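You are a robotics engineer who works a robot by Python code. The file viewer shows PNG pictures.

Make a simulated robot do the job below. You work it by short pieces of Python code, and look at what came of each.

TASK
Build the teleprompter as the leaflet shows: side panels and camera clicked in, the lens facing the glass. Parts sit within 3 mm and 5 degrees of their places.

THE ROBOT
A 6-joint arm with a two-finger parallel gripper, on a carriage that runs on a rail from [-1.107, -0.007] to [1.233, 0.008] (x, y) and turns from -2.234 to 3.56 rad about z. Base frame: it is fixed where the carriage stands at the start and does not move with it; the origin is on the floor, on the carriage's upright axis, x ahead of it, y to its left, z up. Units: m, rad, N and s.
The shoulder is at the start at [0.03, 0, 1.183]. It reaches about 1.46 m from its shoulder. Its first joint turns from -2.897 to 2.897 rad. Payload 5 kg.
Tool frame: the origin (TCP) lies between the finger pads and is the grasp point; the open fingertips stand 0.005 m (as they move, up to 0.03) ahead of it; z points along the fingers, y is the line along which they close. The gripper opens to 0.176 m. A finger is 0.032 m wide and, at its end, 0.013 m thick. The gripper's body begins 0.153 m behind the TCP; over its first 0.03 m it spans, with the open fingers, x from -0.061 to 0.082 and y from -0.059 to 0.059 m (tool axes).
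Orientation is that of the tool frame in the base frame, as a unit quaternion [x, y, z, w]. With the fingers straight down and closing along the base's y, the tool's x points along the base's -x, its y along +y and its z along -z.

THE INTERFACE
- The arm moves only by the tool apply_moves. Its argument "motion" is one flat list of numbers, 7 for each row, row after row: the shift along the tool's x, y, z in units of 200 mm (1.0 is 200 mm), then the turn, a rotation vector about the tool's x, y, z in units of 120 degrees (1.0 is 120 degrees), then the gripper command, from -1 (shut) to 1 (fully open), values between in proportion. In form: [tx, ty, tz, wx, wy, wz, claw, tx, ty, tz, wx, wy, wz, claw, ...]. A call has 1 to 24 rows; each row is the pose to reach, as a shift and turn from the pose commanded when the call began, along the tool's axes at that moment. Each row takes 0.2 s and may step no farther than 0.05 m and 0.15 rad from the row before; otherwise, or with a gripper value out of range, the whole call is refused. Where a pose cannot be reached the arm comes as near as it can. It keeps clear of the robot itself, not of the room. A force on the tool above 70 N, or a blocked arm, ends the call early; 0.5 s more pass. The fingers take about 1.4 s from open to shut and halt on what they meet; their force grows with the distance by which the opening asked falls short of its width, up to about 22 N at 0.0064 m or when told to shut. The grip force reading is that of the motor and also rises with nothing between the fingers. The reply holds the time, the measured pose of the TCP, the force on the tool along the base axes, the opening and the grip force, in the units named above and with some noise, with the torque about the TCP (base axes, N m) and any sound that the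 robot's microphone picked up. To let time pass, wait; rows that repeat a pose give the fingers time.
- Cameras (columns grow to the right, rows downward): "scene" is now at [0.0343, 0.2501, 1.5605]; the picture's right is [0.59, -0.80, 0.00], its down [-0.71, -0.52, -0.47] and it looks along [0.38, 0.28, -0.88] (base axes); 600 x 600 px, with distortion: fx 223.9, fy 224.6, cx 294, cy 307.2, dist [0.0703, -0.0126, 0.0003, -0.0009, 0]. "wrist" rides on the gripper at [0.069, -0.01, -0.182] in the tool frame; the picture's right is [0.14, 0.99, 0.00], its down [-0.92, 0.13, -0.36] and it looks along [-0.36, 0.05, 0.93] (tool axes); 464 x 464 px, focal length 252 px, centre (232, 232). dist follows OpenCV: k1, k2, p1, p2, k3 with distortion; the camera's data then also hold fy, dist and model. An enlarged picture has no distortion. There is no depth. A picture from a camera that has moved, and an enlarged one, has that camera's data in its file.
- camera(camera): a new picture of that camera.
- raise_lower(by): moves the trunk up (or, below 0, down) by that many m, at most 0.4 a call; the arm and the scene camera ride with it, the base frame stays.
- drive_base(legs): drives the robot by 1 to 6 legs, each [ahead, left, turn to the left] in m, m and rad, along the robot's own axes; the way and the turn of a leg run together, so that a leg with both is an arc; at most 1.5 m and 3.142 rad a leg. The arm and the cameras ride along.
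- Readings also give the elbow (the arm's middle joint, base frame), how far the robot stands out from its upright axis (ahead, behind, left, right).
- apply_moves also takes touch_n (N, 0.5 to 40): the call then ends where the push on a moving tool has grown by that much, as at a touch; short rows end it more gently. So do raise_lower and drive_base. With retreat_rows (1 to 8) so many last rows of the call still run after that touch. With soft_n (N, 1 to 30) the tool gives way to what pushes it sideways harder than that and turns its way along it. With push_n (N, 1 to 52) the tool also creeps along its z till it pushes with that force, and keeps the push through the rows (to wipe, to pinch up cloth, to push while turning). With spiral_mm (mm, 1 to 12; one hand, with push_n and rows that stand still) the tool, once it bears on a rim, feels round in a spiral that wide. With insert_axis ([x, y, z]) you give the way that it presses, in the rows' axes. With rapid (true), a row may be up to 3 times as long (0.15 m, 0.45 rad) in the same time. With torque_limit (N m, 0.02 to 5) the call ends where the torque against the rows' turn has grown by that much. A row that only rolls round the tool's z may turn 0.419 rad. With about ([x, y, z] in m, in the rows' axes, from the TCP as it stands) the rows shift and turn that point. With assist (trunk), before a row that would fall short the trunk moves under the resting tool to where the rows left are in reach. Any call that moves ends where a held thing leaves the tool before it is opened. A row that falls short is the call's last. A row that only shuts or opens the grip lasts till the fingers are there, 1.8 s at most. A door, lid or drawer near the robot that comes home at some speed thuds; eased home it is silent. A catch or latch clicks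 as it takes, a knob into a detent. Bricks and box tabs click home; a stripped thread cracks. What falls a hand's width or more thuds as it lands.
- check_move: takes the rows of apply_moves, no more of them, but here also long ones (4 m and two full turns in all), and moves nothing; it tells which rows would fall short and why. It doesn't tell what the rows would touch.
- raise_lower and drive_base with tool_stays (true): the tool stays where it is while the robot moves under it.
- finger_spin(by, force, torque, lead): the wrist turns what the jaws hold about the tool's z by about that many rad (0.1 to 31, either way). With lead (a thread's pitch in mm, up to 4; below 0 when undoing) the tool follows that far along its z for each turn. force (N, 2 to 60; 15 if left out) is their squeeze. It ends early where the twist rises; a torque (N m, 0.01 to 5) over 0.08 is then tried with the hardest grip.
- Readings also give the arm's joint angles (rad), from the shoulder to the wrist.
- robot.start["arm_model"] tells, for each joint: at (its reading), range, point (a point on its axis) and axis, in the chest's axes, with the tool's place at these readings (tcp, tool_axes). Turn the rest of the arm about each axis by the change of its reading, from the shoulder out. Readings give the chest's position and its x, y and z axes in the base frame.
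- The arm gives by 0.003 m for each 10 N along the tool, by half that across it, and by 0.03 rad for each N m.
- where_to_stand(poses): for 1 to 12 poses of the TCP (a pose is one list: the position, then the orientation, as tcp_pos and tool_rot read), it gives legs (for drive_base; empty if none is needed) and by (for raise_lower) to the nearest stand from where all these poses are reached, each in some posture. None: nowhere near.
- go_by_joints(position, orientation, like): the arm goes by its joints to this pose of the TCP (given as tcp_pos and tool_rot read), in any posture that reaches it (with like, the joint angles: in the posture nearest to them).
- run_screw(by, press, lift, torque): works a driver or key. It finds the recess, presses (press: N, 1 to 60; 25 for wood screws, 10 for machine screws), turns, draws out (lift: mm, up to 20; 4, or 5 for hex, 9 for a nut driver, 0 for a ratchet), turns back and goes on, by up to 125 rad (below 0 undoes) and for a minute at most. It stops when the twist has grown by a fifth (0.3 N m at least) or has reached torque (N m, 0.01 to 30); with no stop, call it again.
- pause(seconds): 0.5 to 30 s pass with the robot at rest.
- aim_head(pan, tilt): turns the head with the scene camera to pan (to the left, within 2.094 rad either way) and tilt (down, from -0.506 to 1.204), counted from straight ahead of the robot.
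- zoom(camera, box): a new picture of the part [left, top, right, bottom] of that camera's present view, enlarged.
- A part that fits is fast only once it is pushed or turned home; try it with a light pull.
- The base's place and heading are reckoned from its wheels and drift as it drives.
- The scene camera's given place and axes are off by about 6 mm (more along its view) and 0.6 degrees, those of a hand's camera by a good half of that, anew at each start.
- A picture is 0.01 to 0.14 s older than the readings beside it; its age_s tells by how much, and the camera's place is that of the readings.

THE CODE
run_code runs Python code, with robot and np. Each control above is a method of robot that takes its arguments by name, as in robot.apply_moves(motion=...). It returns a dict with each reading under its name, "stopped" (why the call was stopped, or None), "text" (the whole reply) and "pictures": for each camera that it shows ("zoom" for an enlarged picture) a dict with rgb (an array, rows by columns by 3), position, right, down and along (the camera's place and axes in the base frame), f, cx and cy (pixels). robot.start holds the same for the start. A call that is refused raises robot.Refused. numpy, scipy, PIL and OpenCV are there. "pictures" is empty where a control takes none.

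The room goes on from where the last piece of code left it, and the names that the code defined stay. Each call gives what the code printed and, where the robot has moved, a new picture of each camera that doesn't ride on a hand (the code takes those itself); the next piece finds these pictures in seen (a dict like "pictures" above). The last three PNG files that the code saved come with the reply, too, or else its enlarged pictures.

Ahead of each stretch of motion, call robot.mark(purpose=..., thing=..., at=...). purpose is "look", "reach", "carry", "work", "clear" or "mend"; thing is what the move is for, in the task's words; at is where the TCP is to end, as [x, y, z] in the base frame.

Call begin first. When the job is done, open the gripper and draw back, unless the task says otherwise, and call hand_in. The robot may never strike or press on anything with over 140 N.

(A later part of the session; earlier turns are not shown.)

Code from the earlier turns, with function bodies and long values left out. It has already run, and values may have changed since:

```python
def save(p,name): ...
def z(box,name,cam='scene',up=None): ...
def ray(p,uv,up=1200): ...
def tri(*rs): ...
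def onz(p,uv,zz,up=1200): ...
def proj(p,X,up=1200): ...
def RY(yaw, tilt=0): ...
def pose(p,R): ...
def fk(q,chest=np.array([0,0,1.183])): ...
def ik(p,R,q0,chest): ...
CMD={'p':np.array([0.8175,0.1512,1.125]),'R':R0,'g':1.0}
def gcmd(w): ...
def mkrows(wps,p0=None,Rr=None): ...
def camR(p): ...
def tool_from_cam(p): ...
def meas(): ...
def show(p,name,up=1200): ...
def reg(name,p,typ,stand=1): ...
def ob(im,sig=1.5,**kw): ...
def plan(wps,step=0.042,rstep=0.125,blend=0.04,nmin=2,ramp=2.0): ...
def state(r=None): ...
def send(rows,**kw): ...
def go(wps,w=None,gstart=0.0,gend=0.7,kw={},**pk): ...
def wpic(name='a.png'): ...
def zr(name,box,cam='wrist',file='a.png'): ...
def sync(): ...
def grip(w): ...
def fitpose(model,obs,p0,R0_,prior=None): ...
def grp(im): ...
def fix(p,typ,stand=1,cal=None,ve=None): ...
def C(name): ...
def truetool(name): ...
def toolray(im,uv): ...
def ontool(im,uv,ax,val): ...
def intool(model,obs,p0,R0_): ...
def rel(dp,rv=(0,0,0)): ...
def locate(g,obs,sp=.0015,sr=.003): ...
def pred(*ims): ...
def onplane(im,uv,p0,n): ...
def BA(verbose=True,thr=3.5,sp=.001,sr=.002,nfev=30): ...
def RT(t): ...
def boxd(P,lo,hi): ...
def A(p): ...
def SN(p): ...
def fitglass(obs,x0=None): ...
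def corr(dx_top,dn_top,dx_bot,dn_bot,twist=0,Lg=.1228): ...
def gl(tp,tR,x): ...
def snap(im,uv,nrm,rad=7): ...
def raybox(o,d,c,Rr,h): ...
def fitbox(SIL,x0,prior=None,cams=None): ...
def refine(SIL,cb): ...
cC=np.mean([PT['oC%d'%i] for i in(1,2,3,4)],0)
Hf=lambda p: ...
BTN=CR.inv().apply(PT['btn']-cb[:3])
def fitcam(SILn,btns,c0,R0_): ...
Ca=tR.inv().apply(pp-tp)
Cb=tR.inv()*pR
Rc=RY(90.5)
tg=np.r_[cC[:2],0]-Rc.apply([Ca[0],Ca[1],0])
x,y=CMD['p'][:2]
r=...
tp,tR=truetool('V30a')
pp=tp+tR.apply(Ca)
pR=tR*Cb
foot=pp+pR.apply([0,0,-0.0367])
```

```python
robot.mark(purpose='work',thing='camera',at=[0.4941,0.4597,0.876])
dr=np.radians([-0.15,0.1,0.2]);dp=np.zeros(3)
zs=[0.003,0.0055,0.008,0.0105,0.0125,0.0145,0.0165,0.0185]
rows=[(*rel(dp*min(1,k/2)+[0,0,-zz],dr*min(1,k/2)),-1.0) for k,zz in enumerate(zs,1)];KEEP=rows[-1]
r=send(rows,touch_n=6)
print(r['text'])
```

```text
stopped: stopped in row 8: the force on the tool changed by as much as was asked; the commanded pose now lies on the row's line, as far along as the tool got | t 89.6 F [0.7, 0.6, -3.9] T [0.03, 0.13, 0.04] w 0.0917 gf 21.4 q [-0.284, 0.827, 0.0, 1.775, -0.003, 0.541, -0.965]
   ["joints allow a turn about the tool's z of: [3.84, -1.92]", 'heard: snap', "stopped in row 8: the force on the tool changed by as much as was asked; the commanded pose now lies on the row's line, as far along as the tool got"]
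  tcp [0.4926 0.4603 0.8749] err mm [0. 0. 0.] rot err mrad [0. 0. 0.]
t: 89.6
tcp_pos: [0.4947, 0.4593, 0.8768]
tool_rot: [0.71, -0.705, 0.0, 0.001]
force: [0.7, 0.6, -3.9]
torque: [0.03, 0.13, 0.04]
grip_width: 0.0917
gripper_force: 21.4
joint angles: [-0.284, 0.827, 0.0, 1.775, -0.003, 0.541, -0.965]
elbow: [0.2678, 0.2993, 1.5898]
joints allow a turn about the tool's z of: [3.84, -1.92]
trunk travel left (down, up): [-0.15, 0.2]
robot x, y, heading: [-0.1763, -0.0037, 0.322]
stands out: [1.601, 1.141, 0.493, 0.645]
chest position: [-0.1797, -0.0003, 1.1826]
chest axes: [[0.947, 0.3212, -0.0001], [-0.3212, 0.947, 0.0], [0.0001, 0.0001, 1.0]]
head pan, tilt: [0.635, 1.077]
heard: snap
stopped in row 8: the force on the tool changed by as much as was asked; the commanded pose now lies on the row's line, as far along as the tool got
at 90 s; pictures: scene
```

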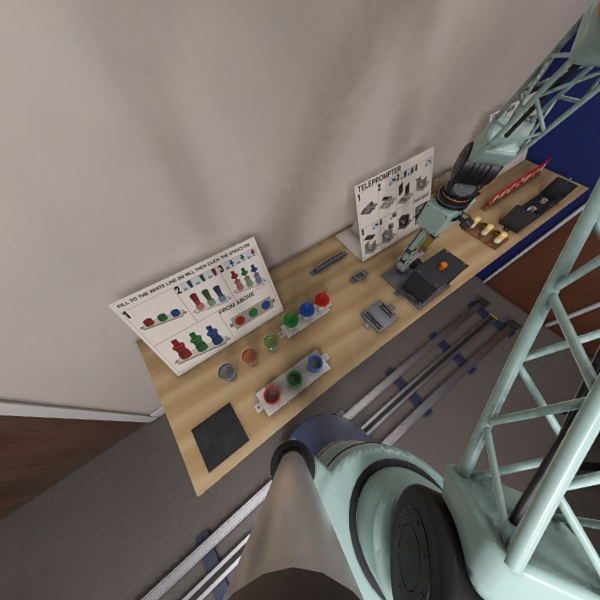

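```python
CMD['p']=np.r_[KEEP[0][:2],(r['tcp_pos'][2]+CMD['p'][2])/2];CMD['R']=KEEP[1]
r1=send([(*rel([0,0,-0.002]),-1.0),(*rel([0,0,-0.004]),-1.0)])
print(r1['tcp_pos'],r1['force'])
```

```text
stopped: None | t 90.1 F [-0.7, -0.5, 8.0] T [-0.04, 0.14, 0.03] w 0.0917 gf 21.1 q [-0.284, 0.829, 0.0, 1.775, -0.003, 0.541, -0.965]
   ["joints allow a turn about the tool's z of: [3.84, -1.92]"]
  tcp [0.4926 0.4603 0.8749] err mm [-1.52  0.67  3.07] rot err mrad [ 0.3 -0.2 -4.4]
[0.4947, 0.4593, 0.8768] [-0.7, -0.5, 8.0]
at 90 s; pictures: scene
```

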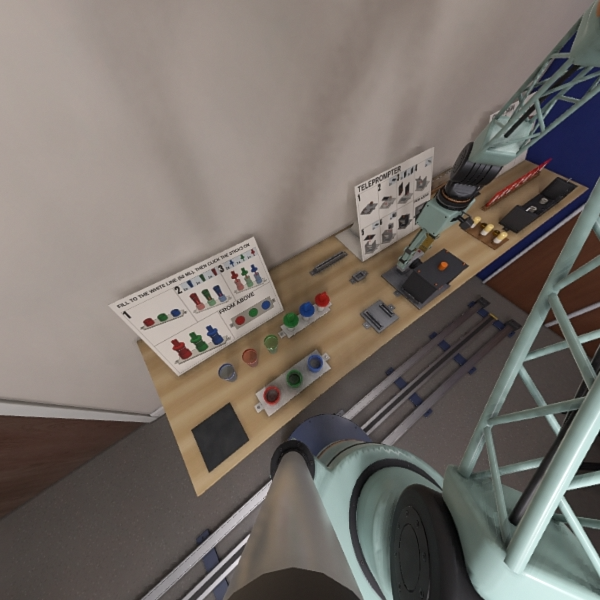

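```python
r2=send([(*rel([0,0,0.0025]),-1.0),(*rel([0,0,0.005]),-1.0)])
print(r2['tcp_pos'],r2['force'])
```

```text
stopped: None | t 90.8 F [0.3, 0.6, -5.6] T [0.02, 0.07, -0.03] w 0.0917 gf 21.2 q [-0.284, 0.827, 0.0, 1.775, -0.003, 0.541, -0.965]
   ["joints allow a turn about the tool's z of: [3.84, -1.92]"]
  tcp [0.4926 0.4603 0.8749] err mm [-1.52  0.67 -1.93] rot err mrad [ 0.3 -0.2 -4.4]
[0.4947, 0.4593, 0.8768] [0.3, 0.6, -5.6]
at 91 s; pictures: scene
```

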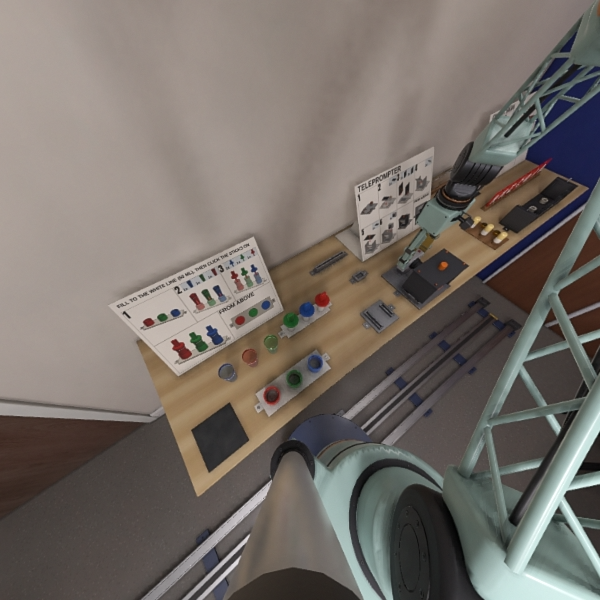

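```python
robot.mark(purpose='clear',thing='camera',at=[0.494,0.455,1.04])
g=gcmd(0.114)
r3=send([(*rel([0,0,-0.0018]),-1.0),(*rel([0,0,-0.0018]),g)])
print(r3['grip_width'])
```

```text
stopped: None | t 91.7 F [-0.5, 0.0, 0.2] T [0.04, -0.01, 0.03] w 0.1144 gf 0.0 q [-0.284, 0.827, 0.0, 1.775, -0.003, 0.541, -0.965]
   ["joints allow a turn about the tool's z of: [3.84, -1.92]"]
  tcp [0.4926 0.4603 0.875 ] err mm [-1.49  0.69 -0.03] rot err mrad [ 0.5 -0.4 -4.4]
0.1144
at 92 s; pictures: scene
```

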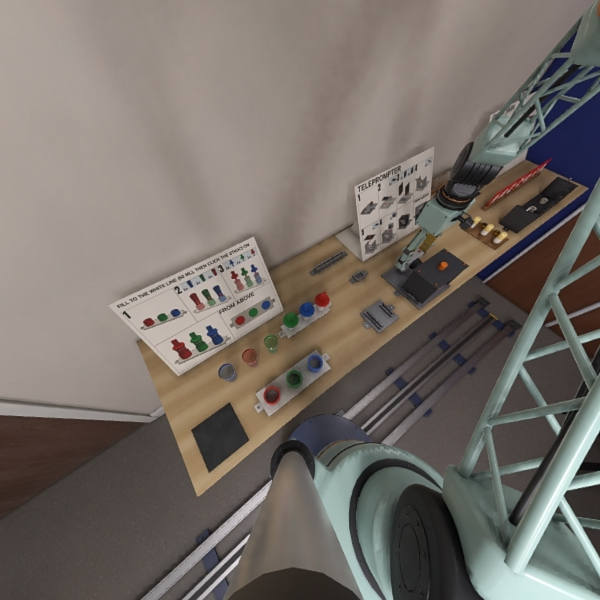

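```python
r4=go([(np.array([CMD['p'][0],CMD['p'][1],1.04]),CMD['R'])],w=0.16,gstart=0.35,gend=1.0)
from PIL import Image
w_=robot.camera(camera='wrist')['pictures']['wrist']
Image.fromarray(np.asarray(w_['rgb']).astype('uint8')).resize((928,928),Image.LANCZOS).save('w.png')
z_=robot.zoom(camera='scene',box=[375,215,475,315])['pictures']['zoom']
Image.fromarray(np.asarray(z_['rgb']).astype('uint8')).save('a.png')
z2=robot.zoom(camera='scene',box=[345,145,455,265])['pictures']['zoom']
Image.fromarray(np.asarray(z2['rgb']).astype('uint8')).save('b.png')
```

```text
stopped: None | t 93.4 F [-0.1, -0.7, -0.6] T [-0.01, 0.02, 0.02] w 0.16 gf 0.0 q [-0.284, 0.641, 0.0, 1.721, -0.005, 0.778, -0.963]
   ["joints allow a turn about the tool's z of: [3.84, -1.92]"]
  tcp [0.4925 0.4593 1.0402] err mm [-1.56 -0.37  0.21] rot err mrad [-1.  -3.8 -4.5]
at 93 s; pictures: scene, w.png, a.png, b.png
```

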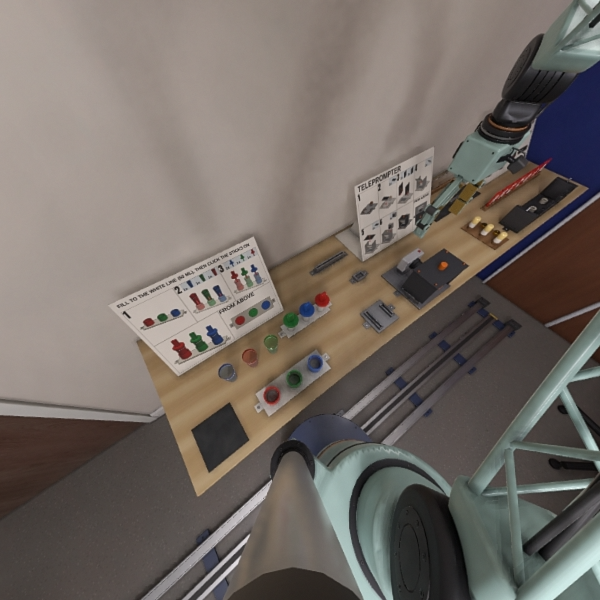

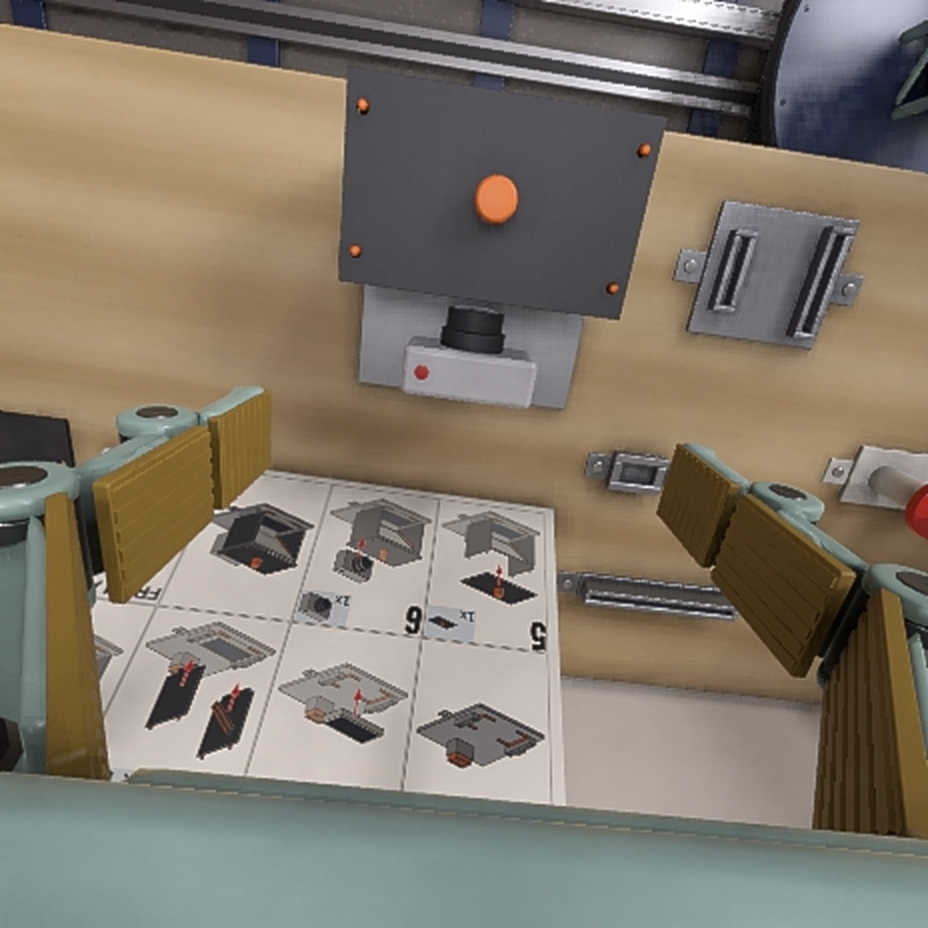

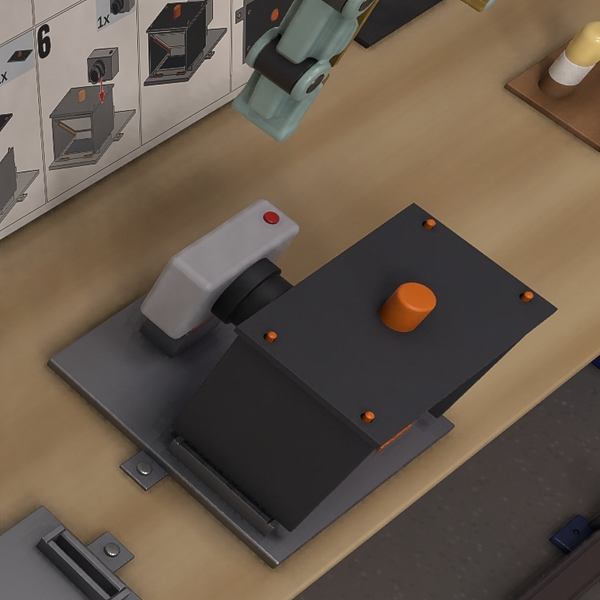

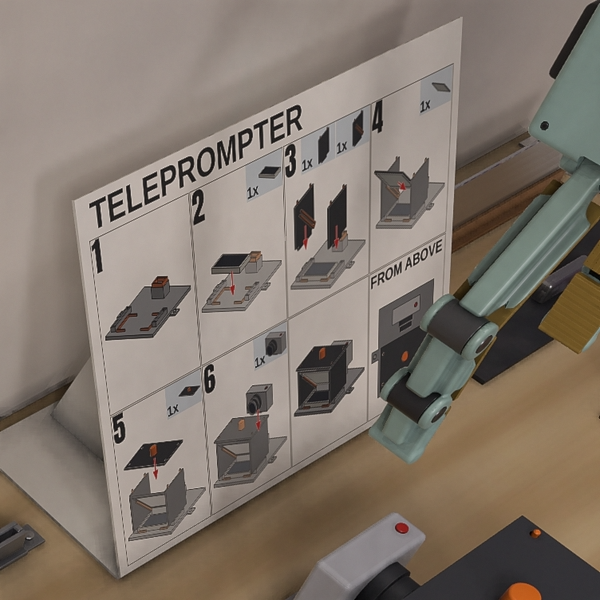

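```python
z_=robot.zoom(camera='wrist',box=[160,25,345,210])['pictures']['zoom']
Image.fromarray(np.asarray(z_['rgb']).astype('uint8')).resize((1000,1000),Image.LANCZOS).save('a.png')
z2=robot.zoom(camera='scene',box=[385,240,435,290])['pictures']['zoom']
Image.fromarray(np.asarray(z2['rgb']).astype('uint8')).resize((1000,1000),Image.LANCZOS).save('b.png')
```

```text
at 93 s; pictures: a.png, b.png
```

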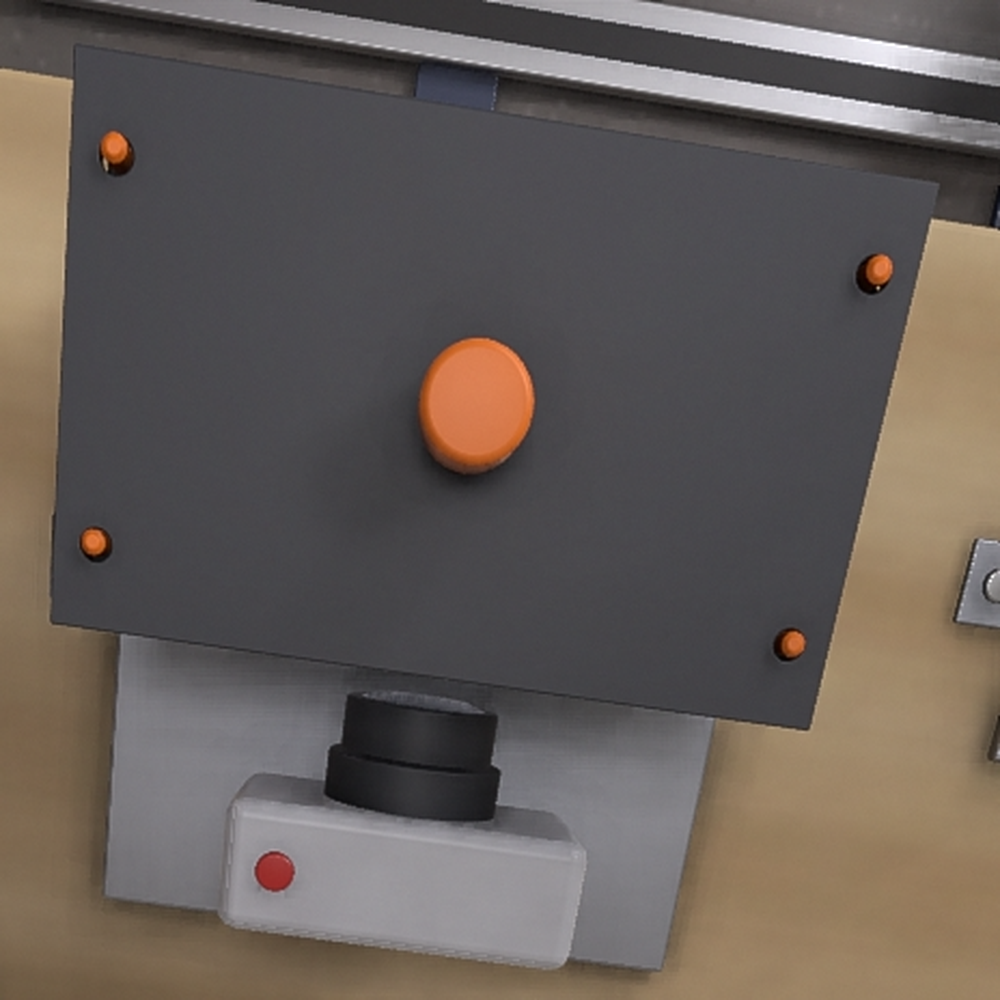

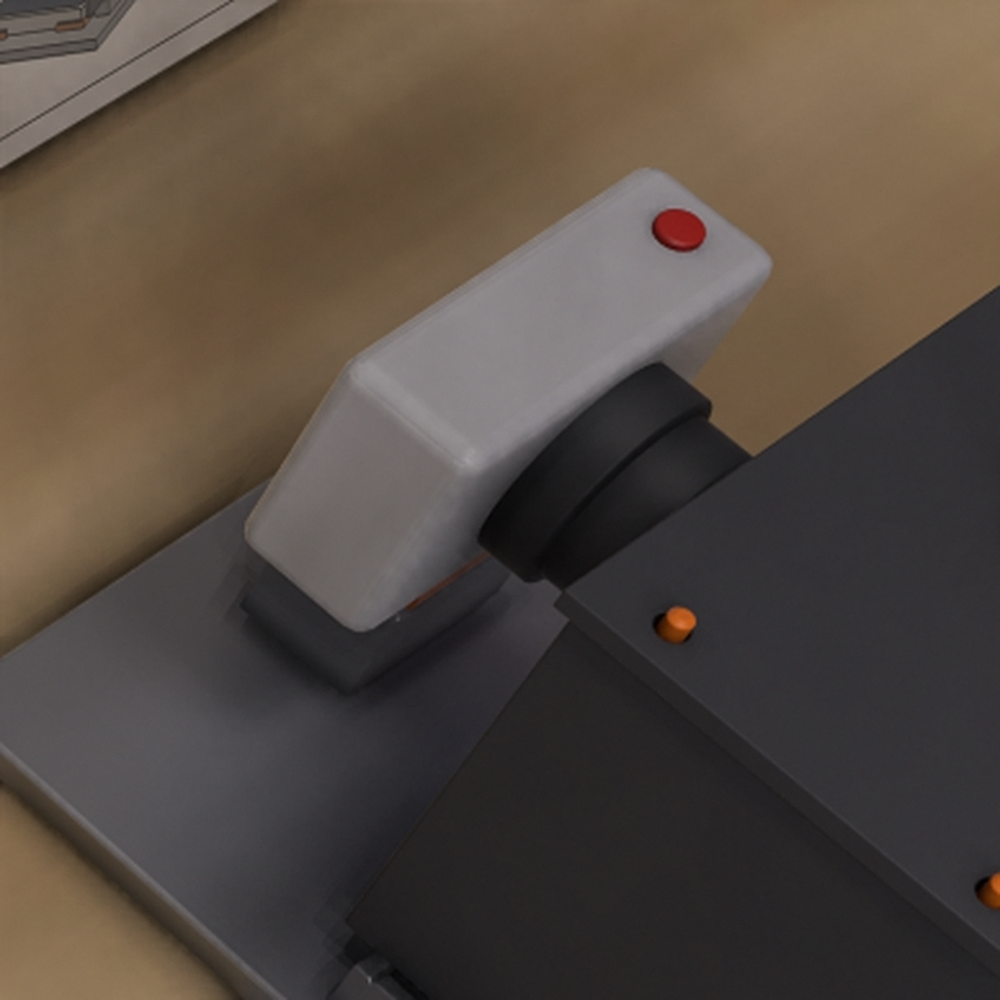

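Request:
hand_in()

```text
Handed in.
```

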